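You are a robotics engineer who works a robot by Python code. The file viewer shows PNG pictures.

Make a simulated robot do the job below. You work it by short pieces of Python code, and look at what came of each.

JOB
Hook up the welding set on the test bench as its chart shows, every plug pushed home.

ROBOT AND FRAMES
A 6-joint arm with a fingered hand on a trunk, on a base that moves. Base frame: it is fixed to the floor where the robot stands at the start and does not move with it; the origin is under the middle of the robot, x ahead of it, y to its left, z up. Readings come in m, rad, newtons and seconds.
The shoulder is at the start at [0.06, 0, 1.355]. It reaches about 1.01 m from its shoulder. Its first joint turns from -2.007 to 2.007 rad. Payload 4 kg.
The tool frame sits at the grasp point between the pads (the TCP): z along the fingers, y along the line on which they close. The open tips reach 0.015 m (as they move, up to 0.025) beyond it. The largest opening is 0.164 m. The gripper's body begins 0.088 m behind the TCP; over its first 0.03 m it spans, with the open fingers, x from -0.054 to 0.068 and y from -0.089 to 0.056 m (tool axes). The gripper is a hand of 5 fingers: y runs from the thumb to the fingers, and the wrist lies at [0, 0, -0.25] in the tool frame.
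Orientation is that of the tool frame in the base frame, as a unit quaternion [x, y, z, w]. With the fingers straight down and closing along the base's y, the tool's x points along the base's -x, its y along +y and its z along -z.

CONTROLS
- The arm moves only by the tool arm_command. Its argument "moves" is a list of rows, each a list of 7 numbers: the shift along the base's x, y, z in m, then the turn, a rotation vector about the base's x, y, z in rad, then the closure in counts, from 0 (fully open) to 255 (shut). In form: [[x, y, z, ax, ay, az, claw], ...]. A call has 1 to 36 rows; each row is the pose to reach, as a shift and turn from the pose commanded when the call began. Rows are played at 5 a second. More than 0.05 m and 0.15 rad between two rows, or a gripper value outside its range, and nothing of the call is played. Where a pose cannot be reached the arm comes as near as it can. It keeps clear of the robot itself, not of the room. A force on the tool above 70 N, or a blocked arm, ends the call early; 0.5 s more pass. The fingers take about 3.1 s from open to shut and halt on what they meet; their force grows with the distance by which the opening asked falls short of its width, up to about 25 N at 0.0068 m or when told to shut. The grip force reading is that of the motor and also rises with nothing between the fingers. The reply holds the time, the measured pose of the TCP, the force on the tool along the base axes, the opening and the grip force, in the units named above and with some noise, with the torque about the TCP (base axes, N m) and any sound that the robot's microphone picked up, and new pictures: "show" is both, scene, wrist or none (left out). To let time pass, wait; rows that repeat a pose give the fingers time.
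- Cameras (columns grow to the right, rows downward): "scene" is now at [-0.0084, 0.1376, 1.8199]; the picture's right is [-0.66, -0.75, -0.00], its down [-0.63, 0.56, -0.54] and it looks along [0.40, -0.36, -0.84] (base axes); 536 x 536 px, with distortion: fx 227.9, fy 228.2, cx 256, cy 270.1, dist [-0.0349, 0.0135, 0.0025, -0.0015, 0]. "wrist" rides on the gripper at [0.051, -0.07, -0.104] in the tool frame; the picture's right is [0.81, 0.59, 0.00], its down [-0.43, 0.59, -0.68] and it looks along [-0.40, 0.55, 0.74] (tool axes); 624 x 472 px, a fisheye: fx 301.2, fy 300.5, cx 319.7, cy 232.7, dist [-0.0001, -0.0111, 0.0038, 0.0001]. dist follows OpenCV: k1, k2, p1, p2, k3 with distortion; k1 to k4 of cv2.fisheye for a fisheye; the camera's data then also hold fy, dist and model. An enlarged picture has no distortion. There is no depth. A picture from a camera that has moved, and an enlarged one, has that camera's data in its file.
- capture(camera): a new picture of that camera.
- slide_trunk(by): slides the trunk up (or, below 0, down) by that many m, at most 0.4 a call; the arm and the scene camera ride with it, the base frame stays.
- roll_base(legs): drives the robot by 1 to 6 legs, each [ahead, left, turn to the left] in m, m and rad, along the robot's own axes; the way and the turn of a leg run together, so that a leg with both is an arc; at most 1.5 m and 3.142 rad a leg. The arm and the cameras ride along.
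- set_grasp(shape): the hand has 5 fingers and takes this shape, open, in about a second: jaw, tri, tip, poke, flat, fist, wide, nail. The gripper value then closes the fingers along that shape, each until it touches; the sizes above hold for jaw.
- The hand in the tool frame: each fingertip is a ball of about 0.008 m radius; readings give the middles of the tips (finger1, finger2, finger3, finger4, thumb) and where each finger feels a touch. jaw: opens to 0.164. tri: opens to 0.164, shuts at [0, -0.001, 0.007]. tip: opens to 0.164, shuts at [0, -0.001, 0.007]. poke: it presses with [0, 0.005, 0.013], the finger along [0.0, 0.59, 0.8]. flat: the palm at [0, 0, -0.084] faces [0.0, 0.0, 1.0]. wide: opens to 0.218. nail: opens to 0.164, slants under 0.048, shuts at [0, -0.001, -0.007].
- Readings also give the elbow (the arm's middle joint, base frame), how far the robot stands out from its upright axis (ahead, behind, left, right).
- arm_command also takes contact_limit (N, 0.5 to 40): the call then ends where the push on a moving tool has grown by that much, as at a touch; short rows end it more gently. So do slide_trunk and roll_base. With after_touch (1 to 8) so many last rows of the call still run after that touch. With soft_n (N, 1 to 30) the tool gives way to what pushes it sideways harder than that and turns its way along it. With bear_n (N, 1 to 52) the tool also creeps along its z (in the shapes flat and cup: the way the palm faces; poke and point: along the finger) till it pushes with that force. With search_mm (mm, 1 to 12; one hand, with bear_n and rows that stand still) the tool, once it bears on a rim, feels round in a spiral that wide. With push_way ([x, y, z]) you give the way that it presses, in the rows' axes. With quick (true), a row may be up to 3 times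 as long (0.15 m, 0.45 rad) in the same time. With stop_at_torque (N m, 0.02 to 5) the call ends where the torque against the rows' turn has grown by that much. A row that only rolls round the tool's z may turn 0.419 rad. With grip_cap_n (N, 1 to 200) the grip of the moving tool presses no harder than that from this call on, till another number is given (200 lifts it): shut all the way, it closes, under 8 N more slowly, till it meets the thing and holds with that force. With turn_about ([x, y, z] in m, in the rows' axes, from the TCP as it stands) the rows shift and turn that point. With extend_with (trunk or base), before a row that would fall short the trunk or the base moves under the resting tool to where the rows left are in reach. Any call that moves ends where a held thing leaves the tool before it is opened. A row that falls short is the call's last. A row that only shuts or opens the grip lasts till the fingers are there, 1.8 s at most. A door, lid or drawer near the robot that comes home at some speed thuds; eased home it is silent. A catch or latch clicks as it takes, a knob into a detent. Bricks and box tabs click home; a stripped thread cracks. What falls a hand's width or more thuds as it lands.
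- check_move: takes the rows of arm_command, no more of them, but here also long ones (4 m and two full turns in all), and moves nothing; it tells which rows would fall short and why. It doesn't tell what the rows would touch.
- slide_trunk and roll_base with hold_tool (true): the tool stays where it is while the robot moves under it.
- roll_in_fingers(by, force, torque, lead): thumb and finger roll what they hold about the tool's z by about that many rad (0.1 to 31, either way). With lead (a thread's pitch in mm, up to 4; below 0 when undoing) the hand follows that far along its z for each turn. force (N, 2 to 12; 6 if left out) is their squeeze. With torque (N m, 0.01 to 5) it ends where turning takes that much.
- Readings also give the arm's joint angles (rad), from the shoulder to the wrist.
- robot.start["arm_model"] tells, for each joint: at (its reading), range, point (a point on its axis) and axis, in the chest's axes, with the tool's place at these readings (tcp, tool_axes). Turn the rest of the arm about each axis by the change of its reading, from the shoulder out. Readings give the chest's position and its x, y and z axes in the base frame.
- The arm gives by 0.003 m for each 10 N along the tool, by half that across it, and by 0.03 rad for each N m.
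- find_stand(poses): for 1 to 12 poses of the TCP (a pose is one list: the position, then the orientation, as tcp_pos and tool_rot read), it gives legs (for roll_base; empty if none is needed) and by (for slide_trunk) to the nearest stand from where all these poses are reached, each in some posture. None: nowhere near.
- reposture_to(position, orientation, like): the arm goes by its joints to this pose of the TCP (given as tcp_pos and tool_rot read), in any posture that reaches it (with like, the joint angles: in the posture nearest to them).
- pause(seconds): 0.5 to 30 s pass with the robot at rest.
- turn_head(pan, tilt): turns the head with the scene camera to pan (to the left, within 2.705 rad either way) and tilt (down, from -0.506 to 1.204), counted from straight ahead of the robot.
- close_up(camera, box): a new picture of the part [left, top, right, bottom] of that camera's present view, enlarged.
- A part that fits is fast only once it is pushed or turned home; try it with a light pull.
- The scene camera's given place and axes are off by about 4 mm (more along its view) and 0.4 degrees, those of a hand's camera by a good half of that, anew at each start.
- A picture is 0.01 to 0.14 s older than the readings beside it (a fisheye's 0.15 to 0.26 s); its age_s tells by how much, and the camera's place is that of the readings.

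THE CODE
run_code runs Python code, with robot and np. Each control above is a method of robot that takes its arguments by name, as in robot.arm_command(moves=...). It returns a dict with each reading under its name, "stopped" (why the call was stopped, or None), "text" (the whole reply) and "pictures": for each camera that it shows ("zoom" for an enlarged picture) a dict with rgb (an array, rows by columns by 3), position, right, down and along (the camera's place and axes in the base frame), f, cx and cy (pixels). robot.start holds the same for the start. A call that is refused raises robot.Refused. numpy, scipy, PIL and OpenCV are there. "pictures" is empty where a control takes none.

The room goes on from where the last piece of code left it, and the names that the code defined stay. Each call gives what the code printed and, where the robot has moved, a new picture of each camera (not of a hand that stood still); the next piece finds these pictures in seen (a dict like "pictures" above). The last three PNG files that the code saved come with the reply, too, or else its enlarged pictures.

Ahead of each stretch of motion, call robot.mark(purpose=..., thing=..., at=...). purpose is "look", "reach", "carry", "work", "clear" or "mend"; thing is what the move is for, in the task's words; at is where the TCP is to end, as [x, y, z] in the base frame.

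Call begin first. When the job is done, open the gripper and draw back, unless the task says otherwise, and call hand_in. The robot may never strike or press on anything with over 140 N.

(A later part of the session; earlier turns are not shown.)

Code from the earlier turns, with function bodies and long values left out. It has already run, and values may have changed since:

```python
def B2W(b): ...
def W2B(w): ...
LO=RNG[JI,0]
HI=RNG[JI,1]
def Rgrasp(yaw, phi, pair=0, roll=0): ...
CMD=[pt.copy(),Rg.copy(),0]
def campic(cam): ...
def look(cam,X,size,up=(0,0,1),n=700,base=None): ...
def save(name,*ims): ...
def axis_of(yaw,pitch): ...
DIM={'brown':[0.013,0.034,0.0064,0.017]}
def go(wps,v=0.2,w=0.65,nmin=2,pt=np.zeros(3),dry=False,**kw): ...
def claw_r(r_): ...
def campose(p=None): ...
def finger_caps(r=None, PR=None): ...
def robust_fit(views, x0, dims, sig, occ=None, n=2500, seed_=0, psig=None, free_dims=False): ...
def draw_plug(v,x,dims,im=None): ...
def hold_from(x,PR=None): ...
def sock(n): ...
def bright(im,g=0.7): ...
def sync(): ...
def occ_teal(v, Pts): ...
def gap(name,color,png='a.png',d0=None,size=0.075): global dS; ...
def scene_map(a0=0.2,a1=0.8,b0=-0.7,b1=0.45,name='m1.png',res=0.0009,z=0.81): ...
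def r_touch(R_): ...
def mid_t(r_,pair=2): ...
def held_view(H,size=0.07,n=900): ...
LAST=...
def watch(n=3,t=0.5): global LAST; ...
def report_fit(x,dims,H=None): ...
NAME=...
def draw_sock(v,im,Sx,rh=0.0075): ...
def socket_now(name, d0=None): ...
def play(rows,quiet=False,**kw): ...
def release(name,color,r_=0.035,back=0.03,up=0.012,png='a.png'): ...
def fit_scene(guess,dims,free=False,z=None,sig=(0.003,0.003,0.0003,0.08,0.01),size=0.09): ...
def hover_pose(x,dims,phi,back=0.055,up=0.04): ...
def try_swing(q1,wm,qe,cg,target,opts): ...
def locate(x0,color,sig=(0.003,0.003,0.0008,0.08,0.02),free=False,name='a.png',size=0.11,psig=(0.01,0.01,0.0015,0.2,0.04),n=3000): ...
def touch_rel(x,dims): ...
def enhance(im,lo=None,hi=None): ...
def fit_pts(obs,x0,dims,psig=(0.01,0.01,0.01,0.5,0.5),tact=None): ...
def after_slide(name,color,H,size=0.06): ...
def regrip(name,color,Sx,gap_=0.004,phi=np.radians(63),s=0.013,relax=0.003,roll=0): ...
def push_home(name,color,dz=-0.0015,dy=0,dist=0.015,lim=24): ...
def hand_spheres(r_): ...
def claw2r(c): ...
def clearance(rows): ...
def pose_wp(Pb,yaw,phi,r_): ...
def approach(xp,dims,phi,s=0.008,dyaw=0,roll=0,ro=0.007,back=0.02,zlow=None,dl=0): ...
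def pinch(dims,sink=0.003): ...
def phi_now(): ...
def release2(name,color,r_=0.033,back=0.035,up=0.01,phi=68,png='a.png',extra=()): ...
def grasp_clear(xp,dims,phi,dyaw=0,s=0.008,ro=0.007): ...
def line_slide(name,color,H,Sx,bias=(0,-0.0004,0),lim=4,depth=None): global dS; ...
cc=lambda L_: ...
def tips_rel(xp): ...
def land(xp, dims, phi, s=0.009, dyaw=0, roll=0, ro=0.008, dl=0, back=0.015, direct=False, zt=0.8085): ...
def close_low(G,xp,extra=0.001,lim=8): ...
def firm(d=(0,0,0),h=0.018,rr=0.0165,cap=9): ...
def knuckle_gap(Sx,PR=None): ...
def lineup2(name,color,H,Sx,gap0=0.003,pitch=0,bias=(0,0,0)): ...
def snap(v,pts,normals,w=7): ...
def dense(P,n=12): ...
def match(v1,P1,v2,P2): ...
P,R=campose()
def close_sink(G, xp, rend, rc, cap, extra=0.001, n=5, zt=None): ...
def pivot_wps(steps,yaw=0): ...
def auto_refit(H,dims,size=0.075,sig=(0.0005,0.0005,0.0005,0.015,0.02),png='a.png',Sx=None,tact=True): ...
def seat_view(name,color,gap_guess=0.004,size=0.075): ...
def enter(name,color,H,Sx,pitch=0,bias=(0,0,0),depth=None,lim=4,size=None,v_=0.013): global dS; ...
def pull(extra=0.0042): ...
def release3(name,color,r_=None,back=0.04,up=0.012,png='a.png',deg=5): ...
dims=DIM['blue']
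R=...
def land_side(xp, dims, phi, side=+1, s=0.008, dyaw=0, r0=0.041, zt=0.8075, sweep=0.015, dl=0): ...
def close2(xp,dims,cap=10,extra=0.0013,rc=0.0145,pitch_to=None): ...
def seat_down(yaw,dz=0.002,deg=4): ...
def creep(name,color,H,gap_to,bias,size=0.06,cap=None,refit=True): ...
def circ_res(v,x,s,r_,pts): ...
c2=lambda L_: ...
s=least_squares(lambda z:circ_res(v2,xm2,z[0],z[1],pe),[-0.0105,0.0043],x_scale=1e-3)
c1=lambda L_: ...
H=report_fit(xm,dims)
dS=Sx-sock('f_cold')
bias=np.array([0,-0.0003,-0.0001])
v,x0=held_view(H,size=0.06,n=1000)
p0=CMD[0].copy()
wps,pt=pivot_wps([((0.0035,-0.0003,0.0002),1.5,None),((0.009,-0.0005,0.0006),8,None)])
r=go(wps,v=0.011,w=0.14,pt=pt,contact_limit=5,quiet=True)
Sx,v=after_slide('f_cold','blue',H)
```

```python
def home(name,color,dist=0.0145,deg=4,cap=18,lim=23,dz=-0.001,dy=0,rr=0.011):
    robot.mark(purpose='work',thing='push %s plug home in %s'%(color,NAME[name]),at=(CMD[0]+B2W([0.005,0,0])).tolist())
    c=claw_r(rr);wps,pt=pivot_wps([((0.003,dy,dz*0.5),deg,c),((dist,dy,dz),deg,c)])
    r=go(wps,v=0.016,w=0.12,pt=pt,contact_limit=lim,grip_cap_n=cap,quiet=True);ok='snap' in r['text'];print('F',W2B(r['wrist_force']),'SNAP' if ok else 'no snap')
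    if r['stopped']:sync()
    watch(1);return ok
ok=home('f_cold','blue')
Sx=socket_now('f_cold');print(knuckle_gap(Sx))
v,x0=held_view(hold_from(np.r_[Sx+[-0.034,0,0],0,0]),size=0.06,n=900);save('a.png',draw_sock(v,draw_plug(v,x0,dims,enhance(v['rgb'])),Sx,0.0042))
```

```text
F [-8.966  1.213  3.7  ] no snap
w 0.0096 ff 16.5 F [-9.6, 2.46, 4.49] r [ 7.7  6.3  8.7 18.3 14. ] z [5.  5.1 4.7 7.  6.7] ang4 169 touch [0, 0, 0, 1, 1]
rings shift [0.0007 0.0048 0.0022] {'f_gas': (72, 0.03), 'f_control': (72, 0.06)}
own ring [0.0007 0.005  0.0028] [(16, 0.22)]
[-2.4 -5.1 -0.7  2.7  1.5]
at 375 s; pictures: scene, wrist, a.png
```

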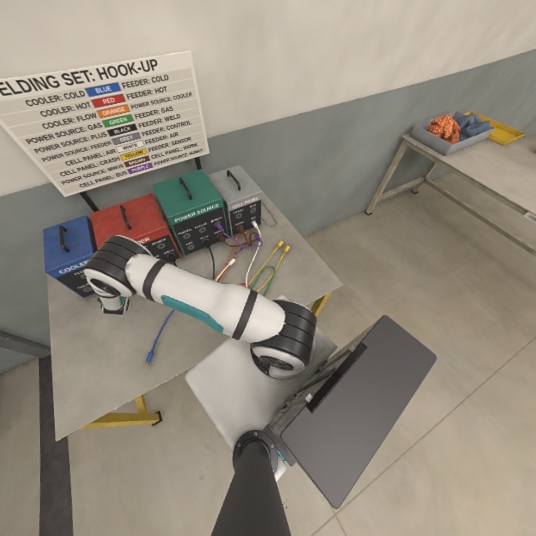

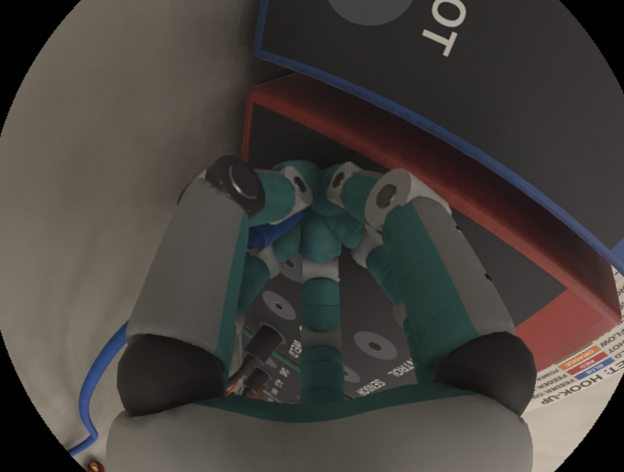

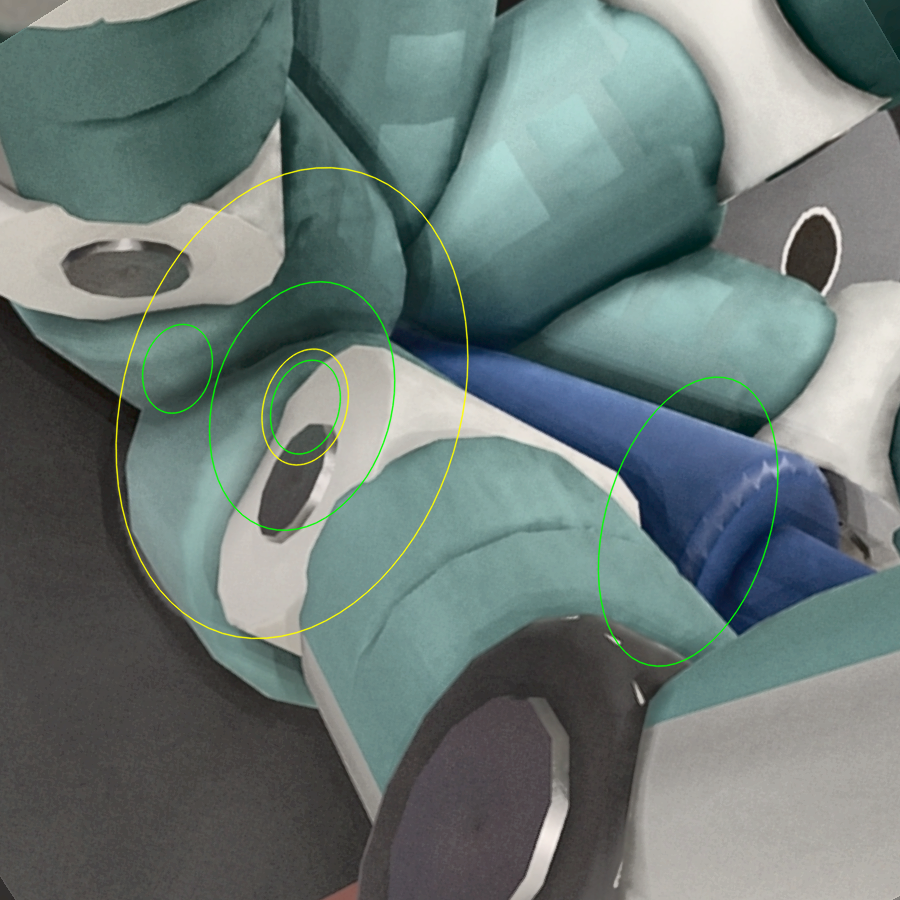

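```python
import inspect
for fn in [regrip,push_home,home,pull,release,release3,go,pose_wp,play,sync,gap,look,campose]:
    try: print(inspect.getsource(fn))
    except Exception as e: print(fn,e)
```

```text
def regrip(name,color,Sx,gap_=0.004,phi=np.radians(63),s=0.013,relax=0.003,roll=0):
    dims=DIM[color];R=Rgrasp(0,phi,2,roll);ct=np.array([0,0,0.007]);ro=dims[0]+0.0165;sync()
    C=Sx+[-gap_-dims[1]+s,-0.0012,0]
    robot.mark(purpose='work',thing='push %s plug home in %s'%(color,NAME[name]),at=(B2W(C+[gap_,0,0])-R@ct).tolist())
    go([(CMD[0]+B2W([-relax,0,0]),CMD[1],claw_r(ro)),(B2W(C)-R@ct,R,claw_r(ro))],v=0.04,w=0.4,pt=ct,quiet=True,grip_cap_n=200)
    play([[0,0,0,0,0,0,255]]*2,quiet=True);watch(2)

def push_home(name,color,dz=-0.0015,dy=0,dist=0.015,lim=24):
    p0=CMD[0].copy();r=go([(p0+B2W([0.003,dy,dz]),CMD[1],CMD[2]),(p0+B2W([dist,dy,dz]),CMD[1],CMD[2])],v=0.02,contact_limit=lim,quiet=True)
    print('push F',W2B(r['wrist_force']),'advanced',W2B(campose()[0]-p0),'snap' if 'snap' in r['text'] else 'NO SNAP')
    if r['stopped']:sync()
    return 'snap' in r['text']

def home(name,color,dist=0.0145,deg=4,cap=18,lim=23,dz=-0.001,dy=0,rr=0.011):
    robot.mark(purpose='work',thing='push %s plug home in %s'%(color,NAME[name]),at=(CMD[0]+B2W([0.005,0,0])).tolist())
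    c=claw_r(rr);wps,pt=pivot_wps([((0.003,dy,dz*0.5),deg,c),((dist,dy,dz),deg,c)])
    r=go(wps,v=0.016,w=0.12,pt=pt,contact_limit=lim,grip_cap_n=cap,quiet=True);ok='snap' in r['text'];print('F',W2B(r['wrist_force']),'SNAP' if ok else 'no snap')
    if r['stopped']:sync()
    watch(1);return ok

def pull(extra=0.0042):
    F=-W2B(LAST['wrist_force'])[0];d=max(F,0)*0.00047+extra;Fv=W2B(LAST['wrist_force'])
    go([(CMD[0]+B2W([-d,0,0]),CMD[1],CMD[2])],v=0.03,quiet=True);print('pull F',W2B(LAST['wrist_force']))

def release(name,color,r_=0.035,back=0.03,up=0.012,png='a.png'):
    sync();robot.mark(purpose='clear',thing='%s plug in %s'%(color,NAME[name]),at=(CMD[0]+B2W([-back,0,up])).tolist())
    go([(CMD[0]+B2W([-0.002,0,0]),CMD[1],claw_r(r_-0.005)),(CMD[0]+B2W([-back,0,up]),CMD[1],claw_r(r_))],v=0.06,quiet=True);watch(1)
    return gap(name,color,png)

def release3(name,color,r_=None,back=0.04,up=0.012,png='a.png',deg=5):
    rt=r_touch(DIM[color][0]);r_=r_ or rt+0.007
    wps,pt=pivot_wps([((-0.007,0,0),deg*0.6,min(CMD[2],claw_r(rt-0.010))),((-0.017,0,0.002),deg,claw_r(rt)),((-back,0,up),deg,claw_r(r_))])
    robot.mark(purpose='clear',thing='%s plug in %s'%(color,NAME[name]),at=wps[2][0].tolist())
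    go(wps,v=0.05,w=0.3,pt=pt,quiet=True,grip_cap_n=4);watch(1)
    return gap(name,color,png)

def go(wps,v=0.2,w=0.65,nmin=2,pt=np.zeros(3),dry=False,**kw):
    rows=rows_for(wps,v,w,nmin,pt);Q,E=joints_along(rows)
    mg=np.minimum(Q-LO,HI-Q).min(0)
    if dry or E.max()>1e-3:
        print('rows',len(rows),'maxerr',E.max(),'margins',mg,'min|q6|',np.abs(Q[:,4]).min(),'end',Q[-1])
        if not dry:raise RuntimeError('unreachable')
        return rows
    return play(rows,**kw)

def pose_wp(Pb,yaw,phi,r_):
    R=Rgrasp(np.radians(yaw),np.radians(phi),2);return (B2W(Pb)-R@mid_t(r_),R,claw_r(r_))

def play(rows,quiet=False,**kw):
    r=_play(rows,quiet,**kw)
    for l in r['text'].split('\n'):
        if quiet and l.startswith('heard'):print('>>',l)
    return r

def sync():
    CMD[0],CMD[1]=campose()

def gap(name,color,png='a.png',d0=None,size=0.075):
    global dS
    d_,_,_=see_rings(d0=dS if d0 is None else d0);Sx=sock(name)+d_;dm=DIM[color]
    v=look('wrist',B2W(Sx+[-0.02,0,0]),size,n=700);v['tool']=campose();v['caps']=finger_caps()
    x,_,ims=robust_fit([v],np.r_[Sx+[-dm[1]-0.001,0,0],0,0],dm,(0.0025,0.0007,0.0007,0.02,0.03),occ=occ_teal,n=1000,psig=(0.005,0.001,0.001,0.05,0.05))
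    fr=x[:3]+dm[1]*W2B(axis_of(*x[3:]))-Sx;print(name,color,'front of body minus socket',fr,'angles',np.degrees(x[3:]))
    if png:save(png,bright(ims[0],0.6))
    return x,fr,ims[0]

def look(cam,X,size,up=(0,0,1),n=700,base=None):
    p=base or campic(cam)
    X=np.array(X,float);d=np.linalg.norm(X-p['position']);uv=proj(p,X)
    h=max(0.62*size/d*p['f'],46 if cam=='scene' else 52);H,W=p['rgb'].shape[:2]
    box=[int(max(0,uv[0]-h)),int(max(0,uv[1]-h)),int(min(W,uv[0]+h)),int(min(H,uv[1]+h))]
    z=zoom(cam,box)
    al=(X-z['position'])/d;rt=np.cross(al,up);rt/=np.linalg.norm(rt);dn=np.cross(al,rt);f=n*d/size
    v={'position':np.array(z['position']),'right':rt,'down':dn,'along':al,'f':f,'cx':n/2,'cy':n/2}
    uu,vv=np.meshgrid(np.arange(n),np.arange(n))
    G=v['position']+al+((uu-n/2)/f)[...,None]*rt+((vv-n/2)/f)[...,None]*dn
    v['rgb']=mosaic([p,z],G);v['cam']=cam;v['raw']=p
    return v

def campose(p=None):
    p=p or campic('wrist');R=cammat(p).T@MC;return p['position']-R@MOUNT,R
at 375 s; pictures: none, as the robot has not moved
```

```python
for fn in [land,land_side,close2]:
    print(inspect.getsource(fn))
Sx=sock('f_cold')+dS;print(Sx,phi_now())
p=campic('wrist');v=look('wrist',B2W(Sx+[-0.025,0,0]),0.10,n=700)
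s=look('scene',B2W(Sx+[-0.04,0,0]),0.25,n=600)
save('a.png',bright(v['rgb'],0.7),s)
P,R=campose();print([ (1000*(W2B(P+R@np.array(t))-Sx)).round(1) for t in LAST['fingertips']])
```

```text
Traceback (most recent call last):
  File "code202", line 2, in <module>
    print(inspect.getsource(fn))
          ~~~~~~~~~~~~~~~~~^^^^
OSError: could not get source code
at 375 s; pictures: none, as the robot has not moved
```

```python
Sx=sock('f_cold')+dS;print(Sx,phi_now())
p=campic('wrist');v=look('wrist',B2W(Sx+[-0.025,0,0]),0.10,n=700)
s=look('scene',B2W(Sx+[-0.04,0,0]),0.25,n=600)
save('a.png',bright(v['rgb'],0.7),s)
P,R=campose();print([ (1000*(W2B(P+R@np.array(t))-Sx)).round(1) for t in LAST['fingertips']])
```

```text
[0.7171 0.1377 0.8575] 59.276969467198
[array([-8.5,  7.6, 11.9]), array([-6. ,  0.9, 17.6]), array([-10.3,  -8.6,  13.1]), array([-13.7, -16. ,   4.3]), array([-12.4,   8.6,   1.5])]
at 375 s; pictures: a.png
```

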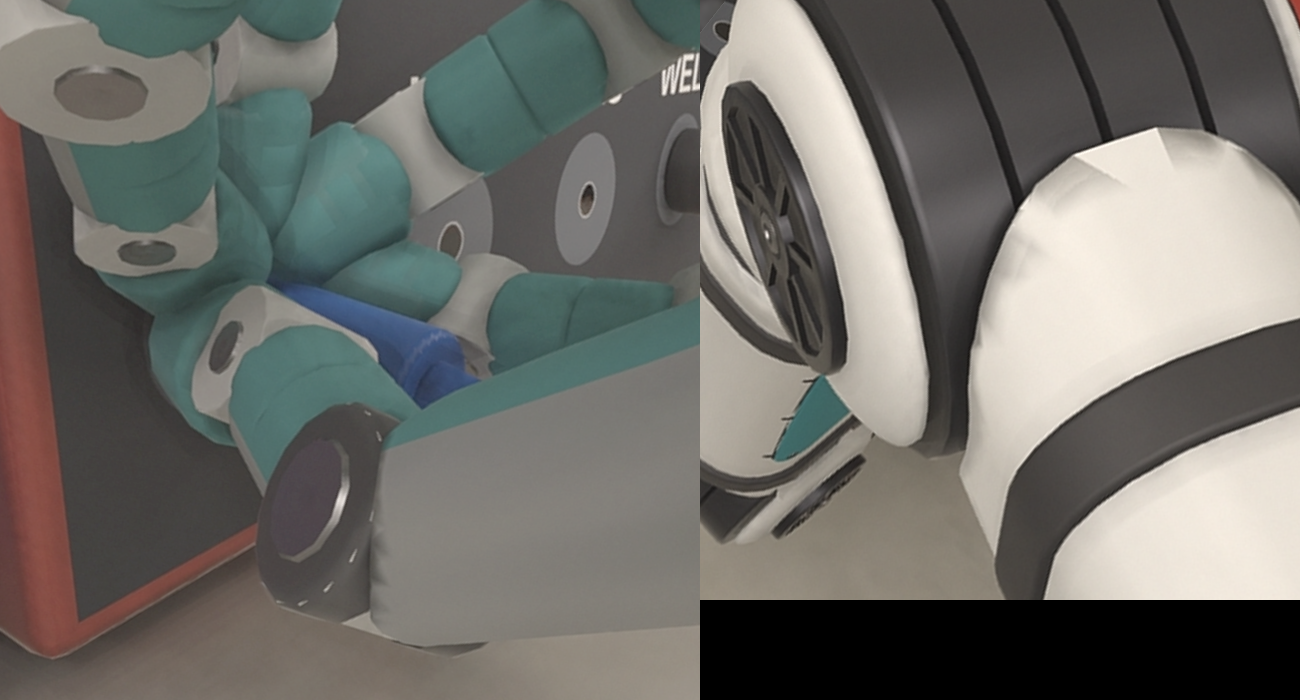

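```python
sync();p0=CMD[0].copy();R0=CMD[1].copy()
robot.mark(purpose='mend',thing='blue plug in '+NAME['f_cold']+': grip anew',at=(p0+B2W([-0.024,0,0.002])).tolist())
go([(p0+B2W([-0.005,0,0.002]),R0,claw_r(0.014)),(p0+B2W([-0.013,-0.001,0.006]),R0,claw_r(0.022)),(p0+B2W([-0.024,-0.0015,0.003]),R0,claw_r(0.028))],v=0.025,quiet=True,grip_cap_n=4);watch(1)
P,R=campose();print([ (1000*(W2B(P+R@np.array(t))-Sx)).round(1) for t in LAST['fingertips']])
v=look('wrist',B2W(Sx+[-0.025,0,0]),0.075,n=900);v['tool']=campose();v['caps']=finger_caps()
x0=np.r_[Sx+[-0.039,0,-0.005],0,0.11]
save('a.png',draw_sock(v,draw_plug(v,x0,DIM['blue'],enhance(v['rgb'])),Sx,0.0042))
```

```text
w 0.0418 ff 0.2 F [-0.58, -0.02, -0.45] r [26.4 28.2 28.7 29.7 28.2] z [6.6 6.8 5.7 6.8 5.6] ang4 198 touch [0, 0, 0, 1, 0]
[array([-22.6,  21.1,  20.1]), array([-16.5,  -6.3,  36.4]), array([-30.8, -30.5,  19.5]), array([-44.5, -17.8,  -9.3]), array([-40. ,  15.9,  -6.7])]
at 378 s; pictures: scene, wrist, a.png
```

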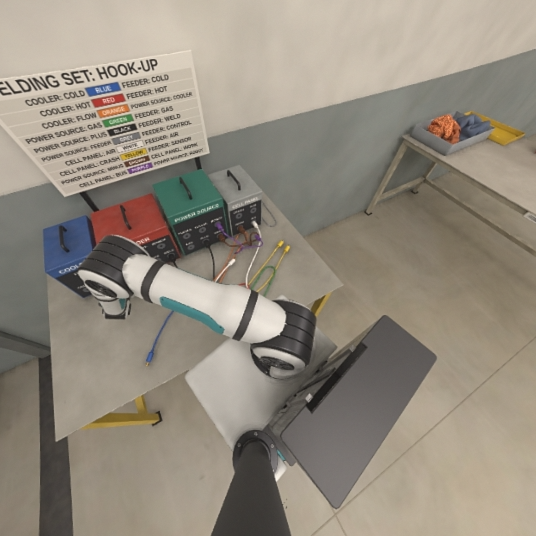

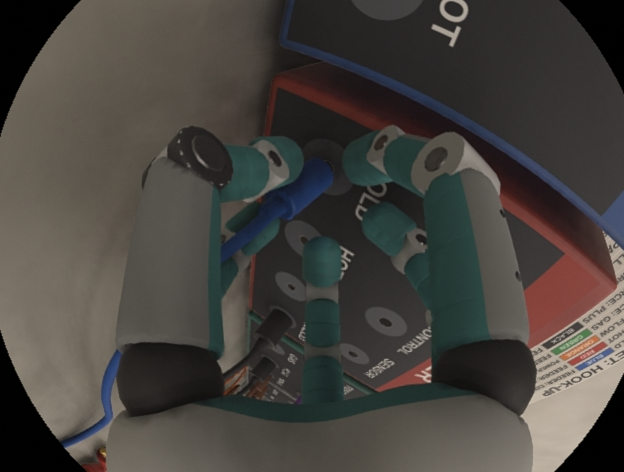

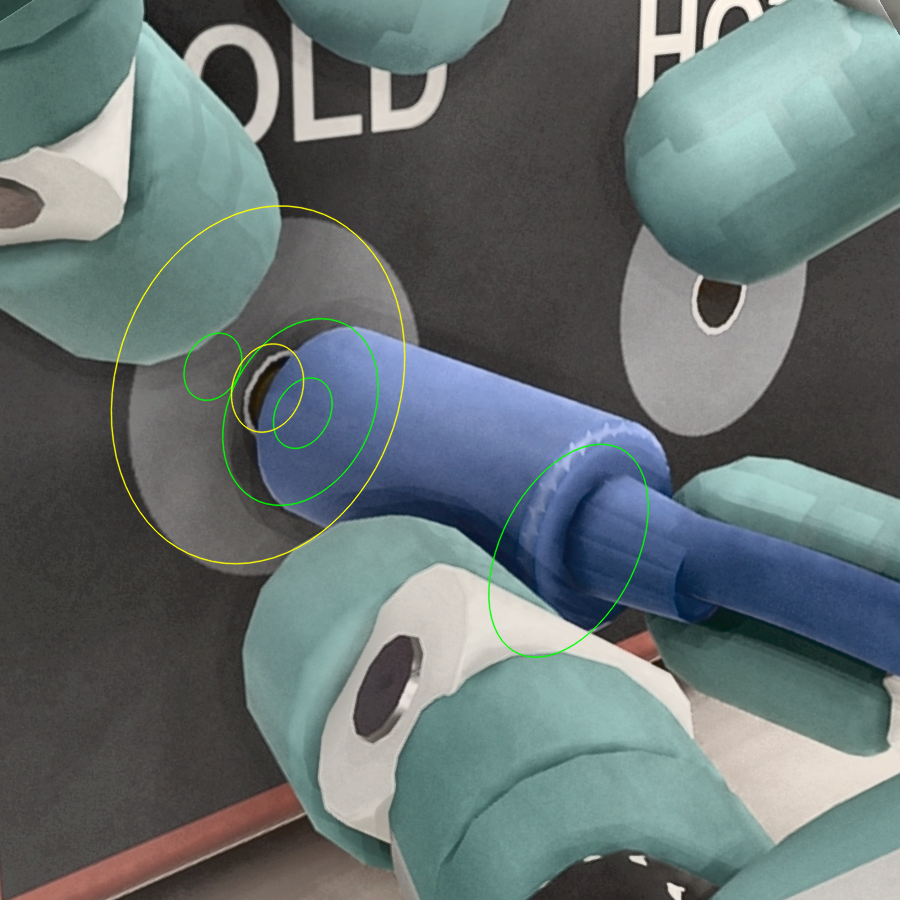

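```python
Sx=socket_now('f_cold');print(Sx,Sx-sock('f_cold'))
dims=DIM['blue']
x,_,ims=robust_fit([v],np.r_[Sx+[-0.041,-0.001,-0.002],0,0.06],dims,(0.002,0.001,0.001,0.04,0.04),occ=occ_teal,n=1500,psig=(0.005,0.003,0.003,0.1,0.1))
print('rear-S',x[:3]-Sx,np.degrees(x[3:]),'front',x[:3]+0.034*W2B(axis_of(*x[3:]))-Sx)
save('a.png',draw_sock(v,draw_plug(v,x,dims,enhance(v['rgb'])),Sx,0.0042))
```

```text
rings shift [-0.0011  0.0044  0.0011] {'f_cold': (37, 0.14), 'f_hot': (45, 0.1), 'f_gas': (61, 0.06), 'f_control': (72, 0.06)}
own ring [-0.001   0.0046  0.0015] [(37, 0.02)]
[0.716  0.1367 0.8565] [-0.001   0.0046  0.0015]
n 37 med err mm 0.03
rear-S [-0.0407  0.0004 -0.0019] [-1.1043  2.0786] front [-0.0067 -0.0003 -0.0007]
at 378 s; pictures: a.png
```

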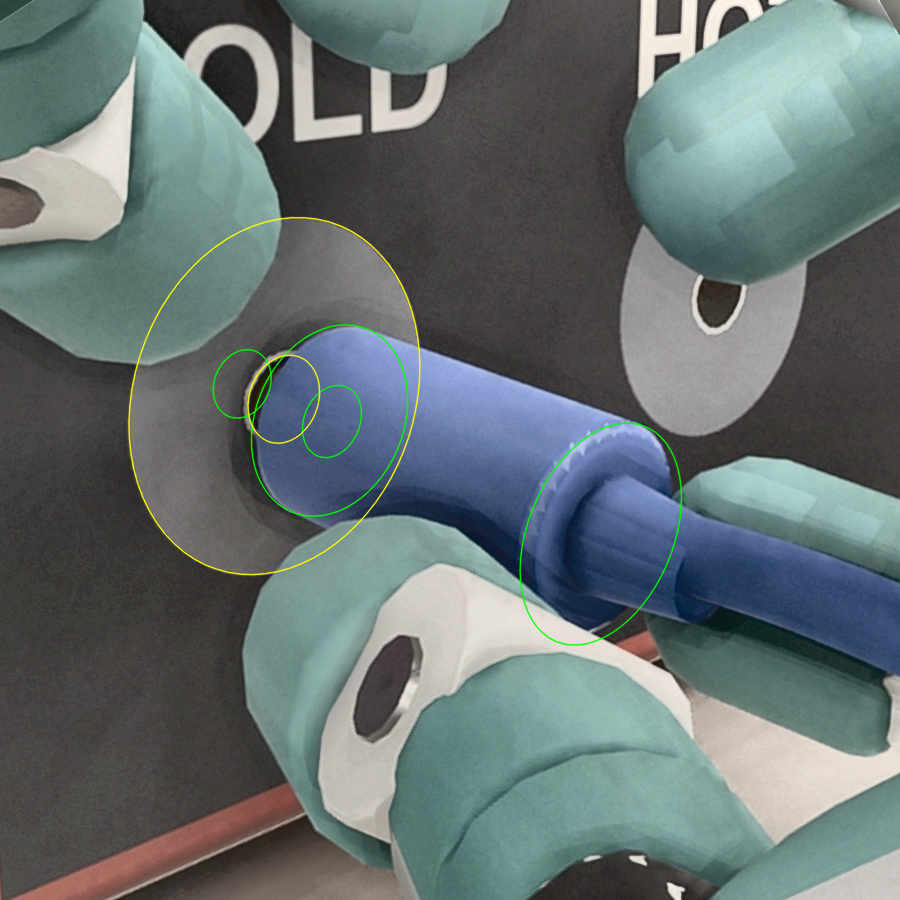

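```python
dS=Sx-sock('f_cold');sync()
R=Rgrasp(0,np.radians(63),2,0);ct=np.array([0,0,0.007]);C=Sx+[-0.0063-0.034+0.013,-0.001,-0.001]
robot.mark(purpose='work',thing='push blue plug home in '+NAME['f_cold'],at=(B2W(C+[0.006,0,0])-R@ct).tolist())
go([(B2W(C)-R@ct,R,claw_r(0.0255))],v=0.04,w=0.4,pt=ct,quiet=True,grip_cap_n=200)
play([[0,0,0,0,0,0,255]]*2,quiet=True);watch(2)
x=np.r_[Sx+[-0.040,0,-0.001],0,0.02];touch_rel(x,dims)
v=look('wrist',B2W(Sx+[-0.025,0,0]),0.075,n=700);save('a.png',draw_sock(v,draw_plug(v,x,dims,enhance(v['rgb'])),Sx,0.0042))
```

```text
w 0.0339 ff 24.6 F [-1.53, -0.92, 2.46] r [12.2 11.5 11.6 16.6 19. ] z [ 0.2  0.1 -0.3  1.6  2.1] ang4 196 touch [1, 1, 1, 1, 1]
w 0.0339 ff 24.9 F [-1.72, -0.94, 2.24] r [12.2 11.5 11.6 16.6 19. ] z [ 0.2  0.1 -0.3  1.6  2.1] ang4 196 touch [1, 1, 1, 1, 1]
tips (s,l,u) [[7.7, 9.2, 7.4], [10.8, -1.3, 13.5], [6.8, -13.1, 6.7], [0.8, -12.3, -8.8], [-0.1, 8.6, -11.5]]
touch (s,l,u) [[8.6, 6.9, 2.3], [14.5, -1.3, 8.1], [10.2, -9.4, 2.7], [2.3, -8.8, -6.8], [2.0, 5.0, -9.1]]
at 381 s; pictures: scene, wrist, a.png
```

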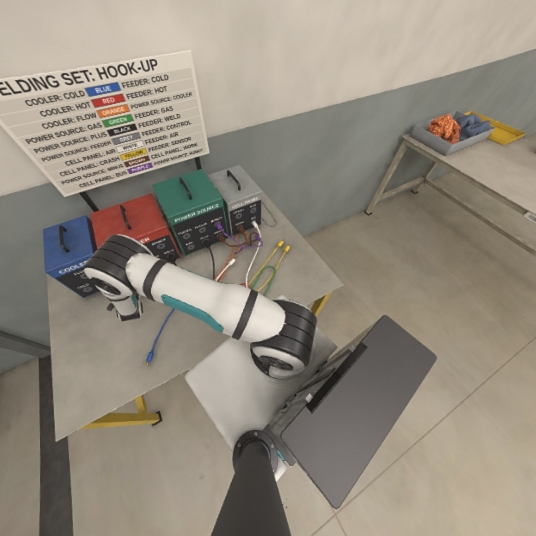

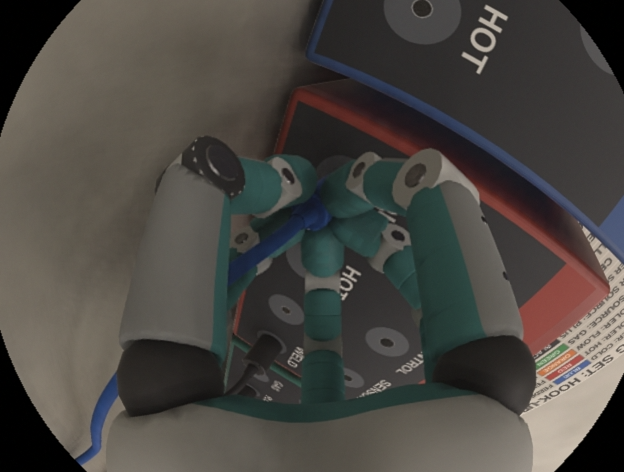

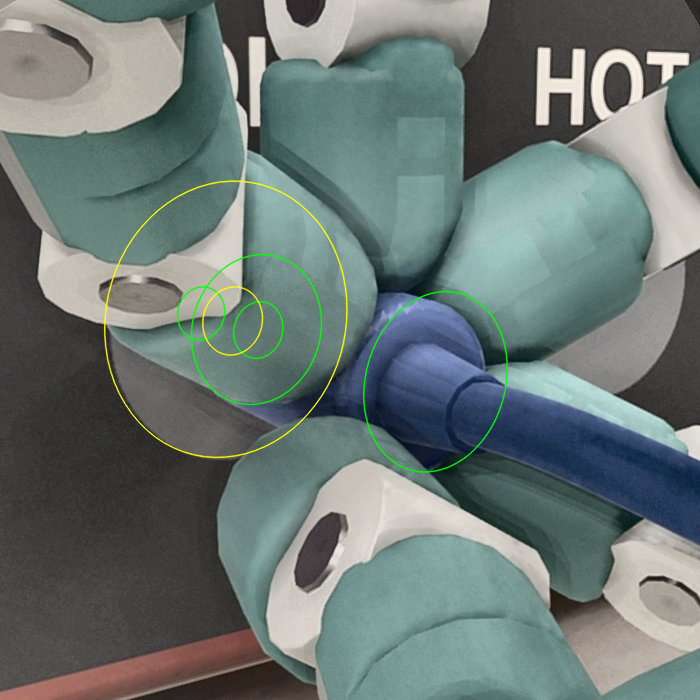

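```python
ok=push_home('f_cold','blue',dz=-0.0005,dist=0.017,lim=25);watch(1)
```

```text
STOPPED stopped in row 6: the force on the tool changed by as much as was asked; the commanded pose now lies on the row's line, as far along as the tool got
>> heard: snap
push F [ 3.1594 -2.2778  6.2   ] advanced [ 0.0069 -0.0025  0.0017] snap
w 0.0333 ff 24.9 F [3.41, -2.97, 4.98] r [11.6 10.6 12.1 15.8 19. ] z [ 0.4 -1.2 -1.3  1.6  2.1] ang4 186 touch [1, 1, 1, 1, 1]
at 383 s; pictures: scene, wrist
```

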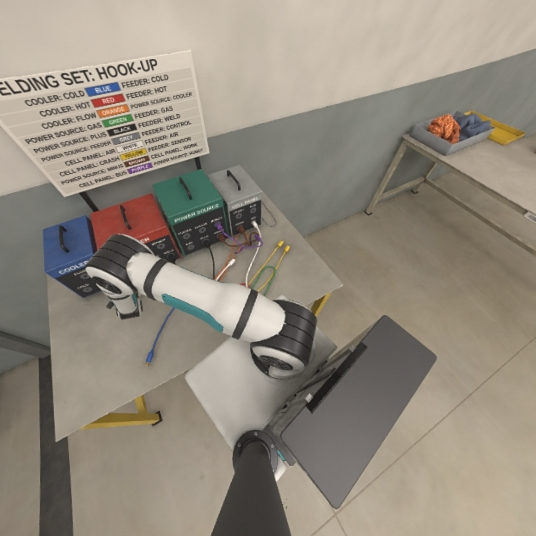

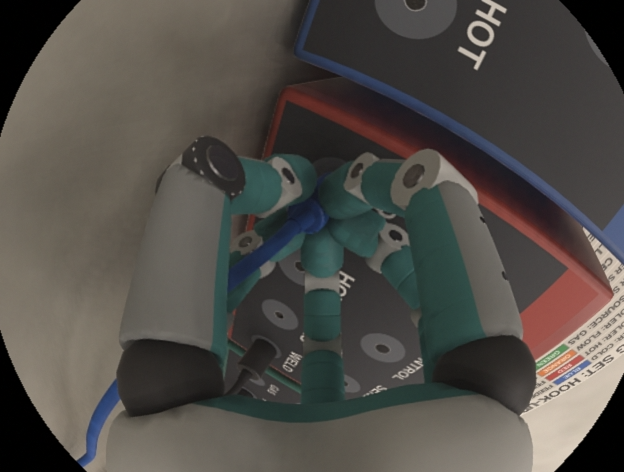

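```python
x,fr,im=release('f_cold','blue',r_=0.033)
L=scene_map(0.2,0.8,-0.7,0.45)
```

```text
w 0.0501 ff 0.0 F [-0.11, 0.21, 0.24] r [32.3 32.7 32.6 34.  32.3] z [7.9 6.8 7.1 6.1 5.9] ang4 198 touch []
rings shift [-0.002   0.0039  0.0011] {'f_cold': (41, 0.09), 'f_hot': (54, 0.05), 'f_control': (72, 0.12)}
n 37 med err mm 0.01
f_cold blue front of body minus socket [ 0.0004 -0.0002 -0.0004] angles [-0.8173  1.4952]
at 386 s; pictures: scene, wrist, a.png, m1.png
```

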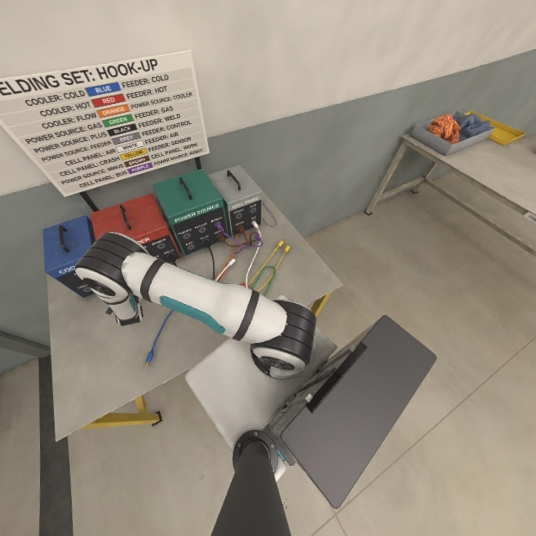

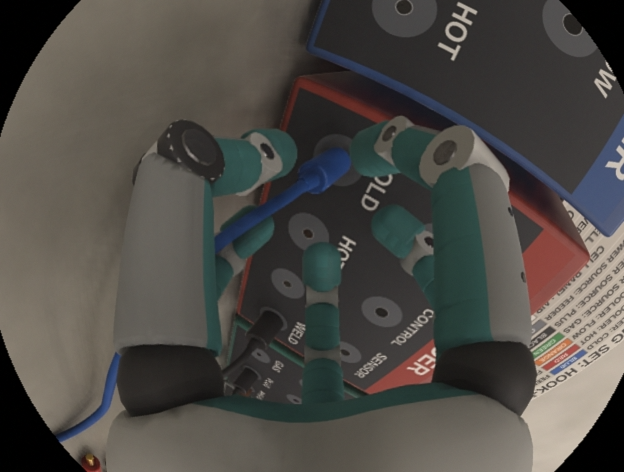

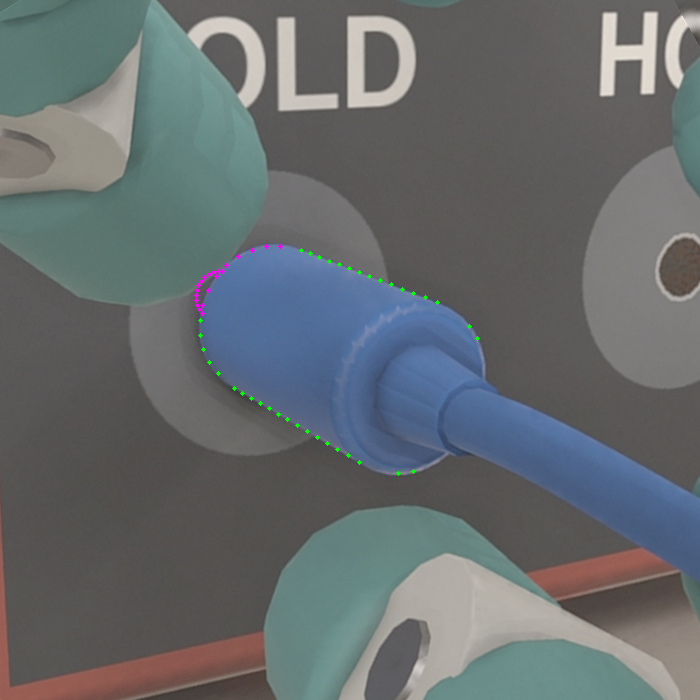

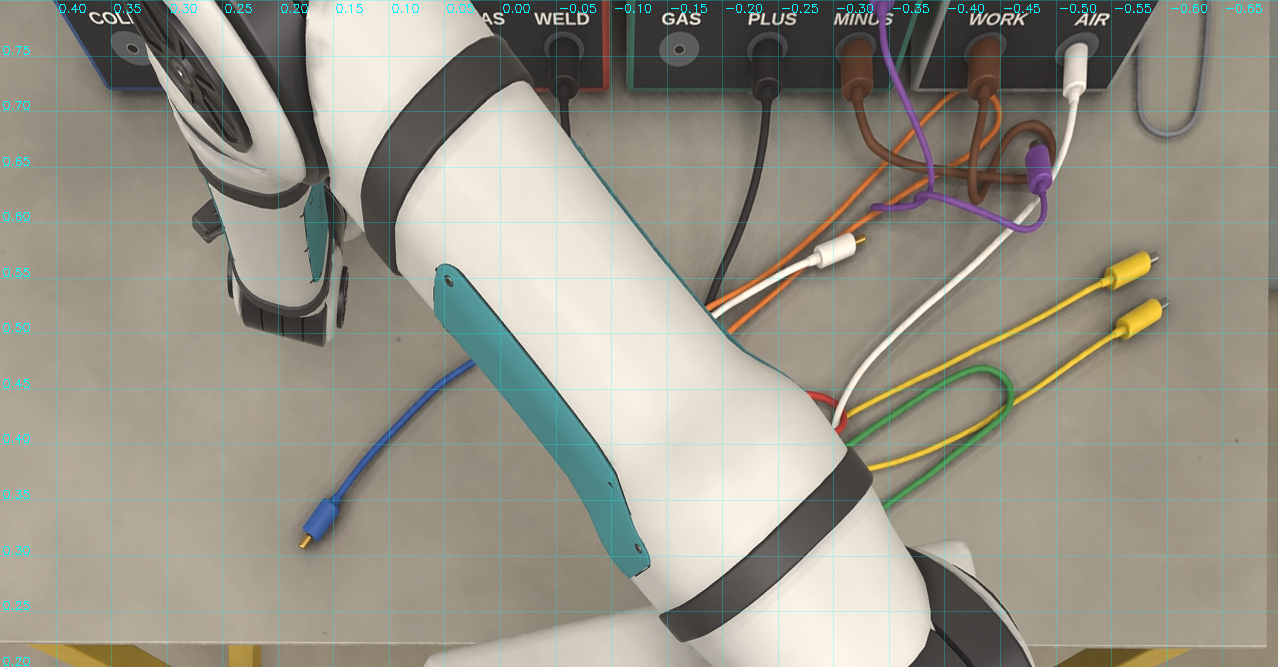

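```python
dims=DIM['blue']
xs,dm,im=fit_scene((0.333,0.161,147),dims);print(xs,np.degrees(xs[3]));save('a.png',im)
xs[:2]+=[-0.002,0.003]
print(LO,HI)
for ph in (47,50):
  for dy in (0,-15,-25):
    print(ph,dy,grasp_clear(xs,dims,np.radians(ph),np.radians(dy)))
print(LAST['joint angles'])
```

```text
n 76 med err mm 0.07
[ 0.3469  0.1517  0.8088  2.5088 -0.0102] 143.74087252134814
[-1.9548 -0.3142  0.0349 -2.8623 -1.4137 -3.002 ] [1.9548 2.7053 2.5656 2.8623 1.4137 3.002 ]
47 0 (array([-0.0027,  0.1742]), array([-0.3891,  1.0734,  1.753 , -2.1324, -0.9584,  0.9899]))
47 -15 (array([-0.0027,  0.2047]), array([-0.3694,  1.0307,  1.8937, -1.8494, -0.8615,  0.9104]))
47 -25 (array([-0.0027,  0.2293]), array([-0.3692,  1.0077,  1.9834, -1.624 , -0.8197,  0.8298]))
50 0 (array([-0.0035,  0.1662]), array([-0.37  ,  1.1008,  1.7261, -2.1265, -1.0123,  0.9737]))
50 -15 (array([-0.0035,  0.1985]), array([-0.3472,  1.0562,  1.8749, -1.8466, -0.9146,  0.8889]))
50 -25 (array([-0.0035,  0.2244]), array([-0.3453,  1.0327,  1.9697, -1.6243, -0.874 ,  0.8057]))
[-0.557, 1.143, 0.0, 1.658, 0.935, -0.876, 0.326]
at 386 s; pictures: a.png
```

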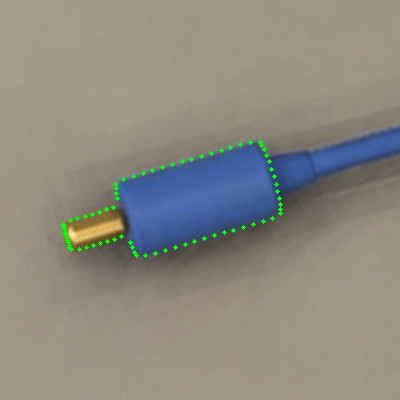

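```python
phi=np.radians(47);sync()
print(W2B(CMD[0]+CMD[1]@mid_t(0.033)))
hp=hover_pose(xs,dims,phi,back=0.045,up=0.04)
wps=[pose_wp([0.615,0.13,0.885],8,56,0.031),pose_wp([0.51,0.125,0.905],65,49,0.03),pose_wp([0.425,0.112,0.885],120,47,0.03),hp]
rows=go(wps,dry=True);print(clearance(rows).min(0));print(robot.check_move(moves=rows[:36].tolist())['text'][:300])
```

```text
[0.6504 0.1348 0.8454]
rows 21 maxerr 8.73753887633258e-06 margins [1.4002 1.0666 0.4147 0.616  0.3839 1.9149] min|q6| 0.6737405875505256 end [-0.3006  0.9924  1.7539 -2.2463 -1.0299  1.0464]
[0.0372 0.0327]
every row is in reach
fingertips at the last pose, as now bent (base frame): [[0.358, 0.047, 0.876], [0.372, 0.079, 0.893], [0.404, 0.087, 0.875], [0.413, 0.061, 0.849], [0.384, 0.035, 0.85]]
at 386 s; pictures: scene, wrist
```

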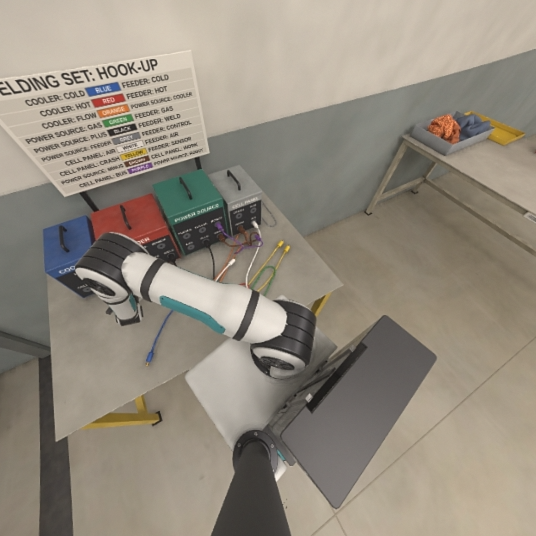

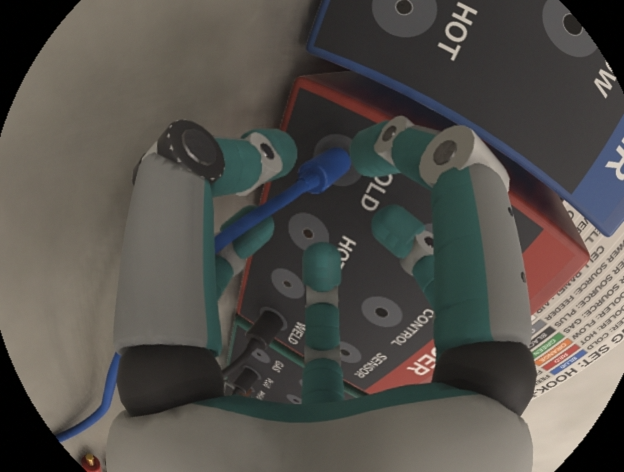

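```python
robot.mark(purpose='reach',thing='second blue plug',at=(hp[0]+0.045*axis_of(xs[3],0)+[0,0,-0.04]).tolist())
go(wps,v=0.2,w=0.65,quiet=True,grip_cap_n=200);watch(1)
xp,v=locate(xs,'blue');print(xp[:3]-xs[:3])
```

```text
w 0.0543 ff 0.0 F [-0.43, -0.02, 0.31] r [34.1 35.4 35.9 34.5 35.6] z [7.6 6.9 6.4 6.6 7.2] ang4 199 touch []
n 58 med err mm 0.03
blue [0.3449 0.1518 0.8096] [144.578   0.126] [0.009  0.034  0.0034 0.014 ]
[ 0.     -0.0029  0.0008]
at 392 s; pictures: scene, wrist, a.png
```

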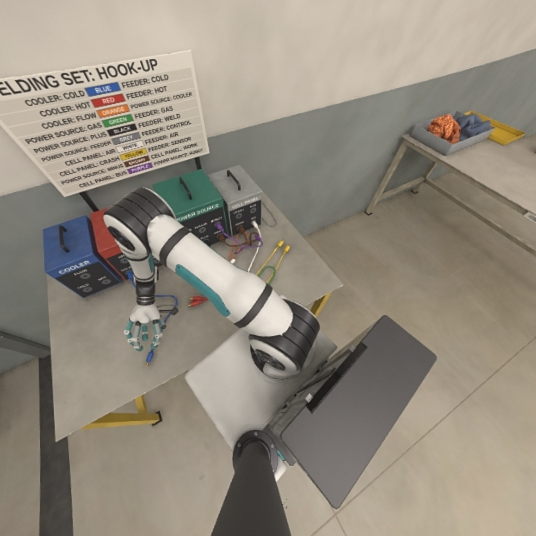

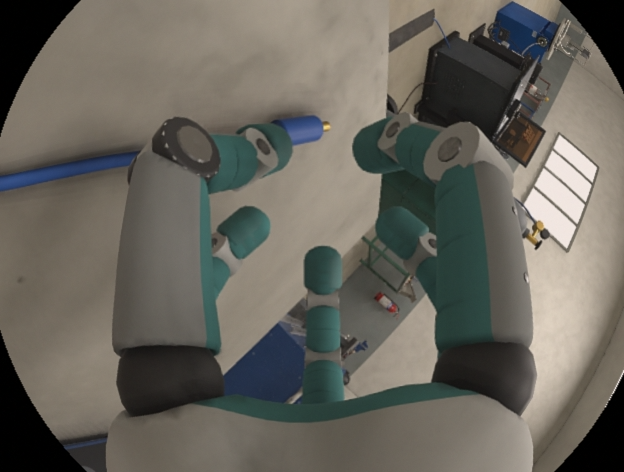

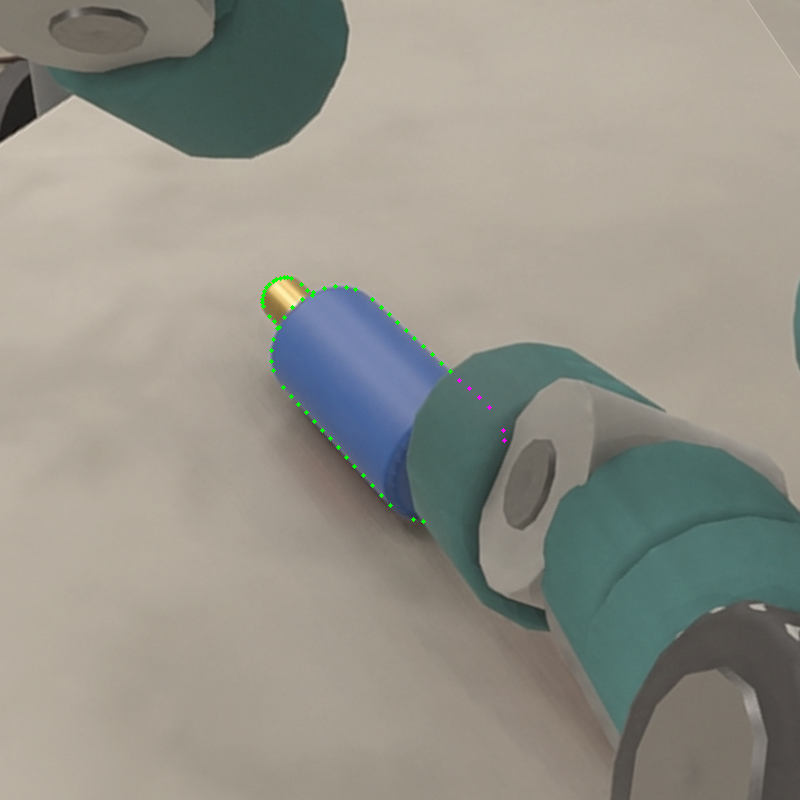

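```python
G=land(xp,dims,phi,s=0.0085,ro=0.006,zt=0.8075)
close2(xp,dims,cap=10);touch_rel(xp,dims)
H=hold_from(xp);v,x0=held_view(H,size=0.07,n=900);save('a.png',draw_plug(v,x0,dims,enhance(v['rgb'])))
```

```text
STOPPED stopped in row 4: the force on the tool changed by as much as was asked; the commanded pose now lies on the row's line, as far along as the tool got
tips (s,l,z) [[5.5, -18.3, 810.3], [5.2, 18.6, 809.0]] r [33.7 33.7 33.7 31.7 32.7] F [1.0, -0.3, 0.5] touch z [None, None, None, None, np.float64(799.8)]
w 0.0289 ff 4.4 F [-0.22, 0.42, 1.31] r [10.7 11.9 11.4 22.8 22.7] z [3.7 4.2 3.8 4.5 5. ] ang4 188 touch [0, 0, 0, 1, 1]
tips (s,l,z) [[11.0, -16.2, 811.0], [9.3, 13.2, 808.4]] r [10.7 11.9 11.4 22.8 22.7] F [-0.1, 0.0, 1.7] touch z [None, None, None, np.float64(810.2), np.float64(807.6)]
tips (s,l,u) [[22.7, 10.8, 14.9], [29.7, 0.6, 21.6], [23.9, -10.5, 16.0], [11.0, -16.2, 1.4], [9.3, 13.2, -1.2]]
touch (s,l,u) [None, None, None, [10.5, -11.4, 0.6], [11.1, 7.7, -2.1]]
at 397 s; pictures: scene, wrist, a.png
```

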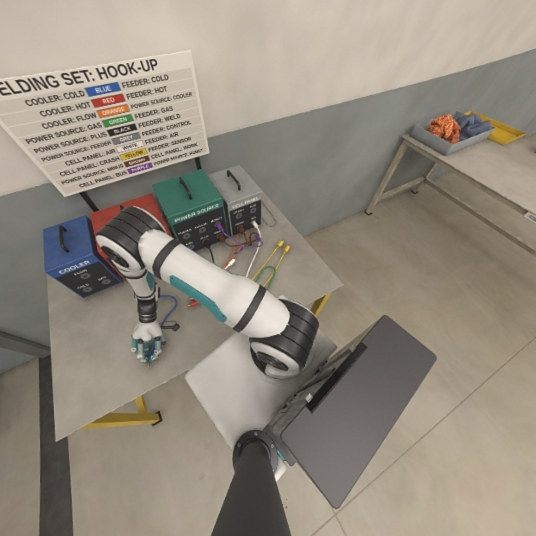

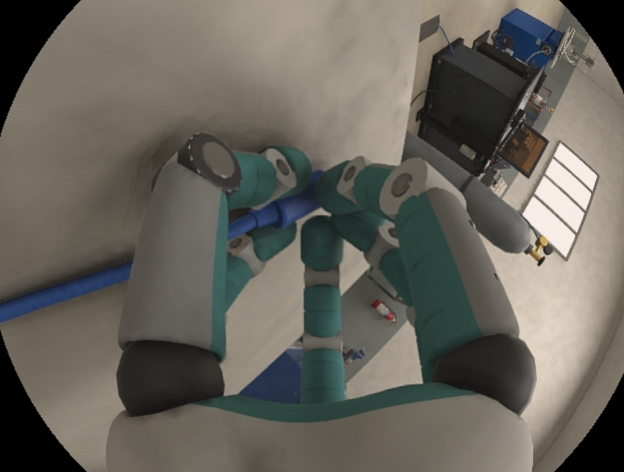

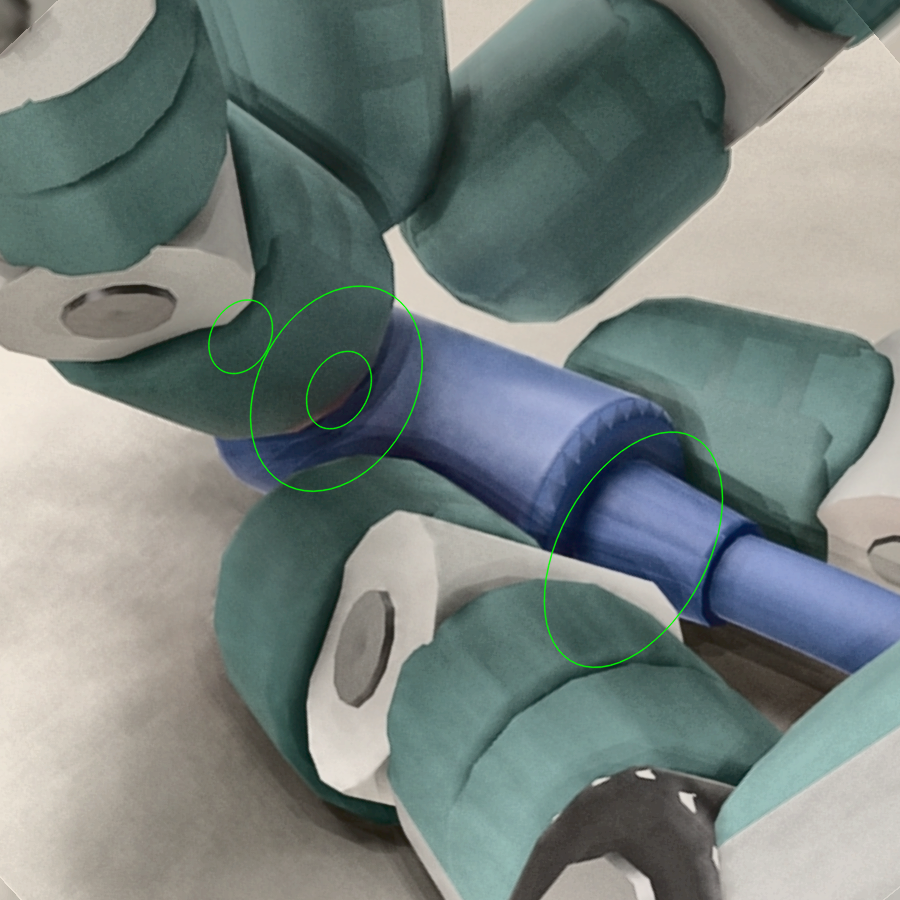

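```python
watch(1)
v,x0=held_view(H,size=0.07,n=900)
x1=x0.copy();x1[:3]+=0.003*W2B(axis_of(x0[3],0))
xm,_,im=robust_fit([v],x1,dims,(0.0015,0.001,0.0005,0.03,0.03),occ=occ_teal,psig=(0.003,0.003,0.001,0.1,0.1),n=1500)
print(xm[:3]-x0[:3],np.degrees(xm[3:]));save('a.png',draw_plug(v,xm,dims,enhance(im[0])));H2=report_fit(xm,dims);touch_rel(xm,dims)
```

```text
w 0.0289 ff 4.2 F [-0.65, 0.37, 0.65] r [10.7 11.9 11.4 22.8 22.7] z [3.7 4.2 3.8 4.5 5. ] ang4 188 touch [0, 0, 0, 1, 1]
n 15 med err mm 0.00
[-0.0021  0.0027  0.0006] [151.3331  -0.0218]
plug [0.3428 0.1545 0.8102] [151.3331  -0.0218] tips s [20.7 26.4 19.3  5.9  7.7] radial [17.1 21.1 19.5 16.1 13.5] phi_eff 46
tips (s,l,u) [[20.7, 9.4, 14.4], [26.4, -1.6, 21.1], [19.3, -11.9, 15.4], [5.9, -16.1, 0.7], [7.7, 13.3, -1.8]]
touch (s,l,u) [None, None, None, [5.9, -10.7, -0.3], [9.6, 7.7, -2.0]]
at 398 s; pictures: scene, wrist, a.png
```

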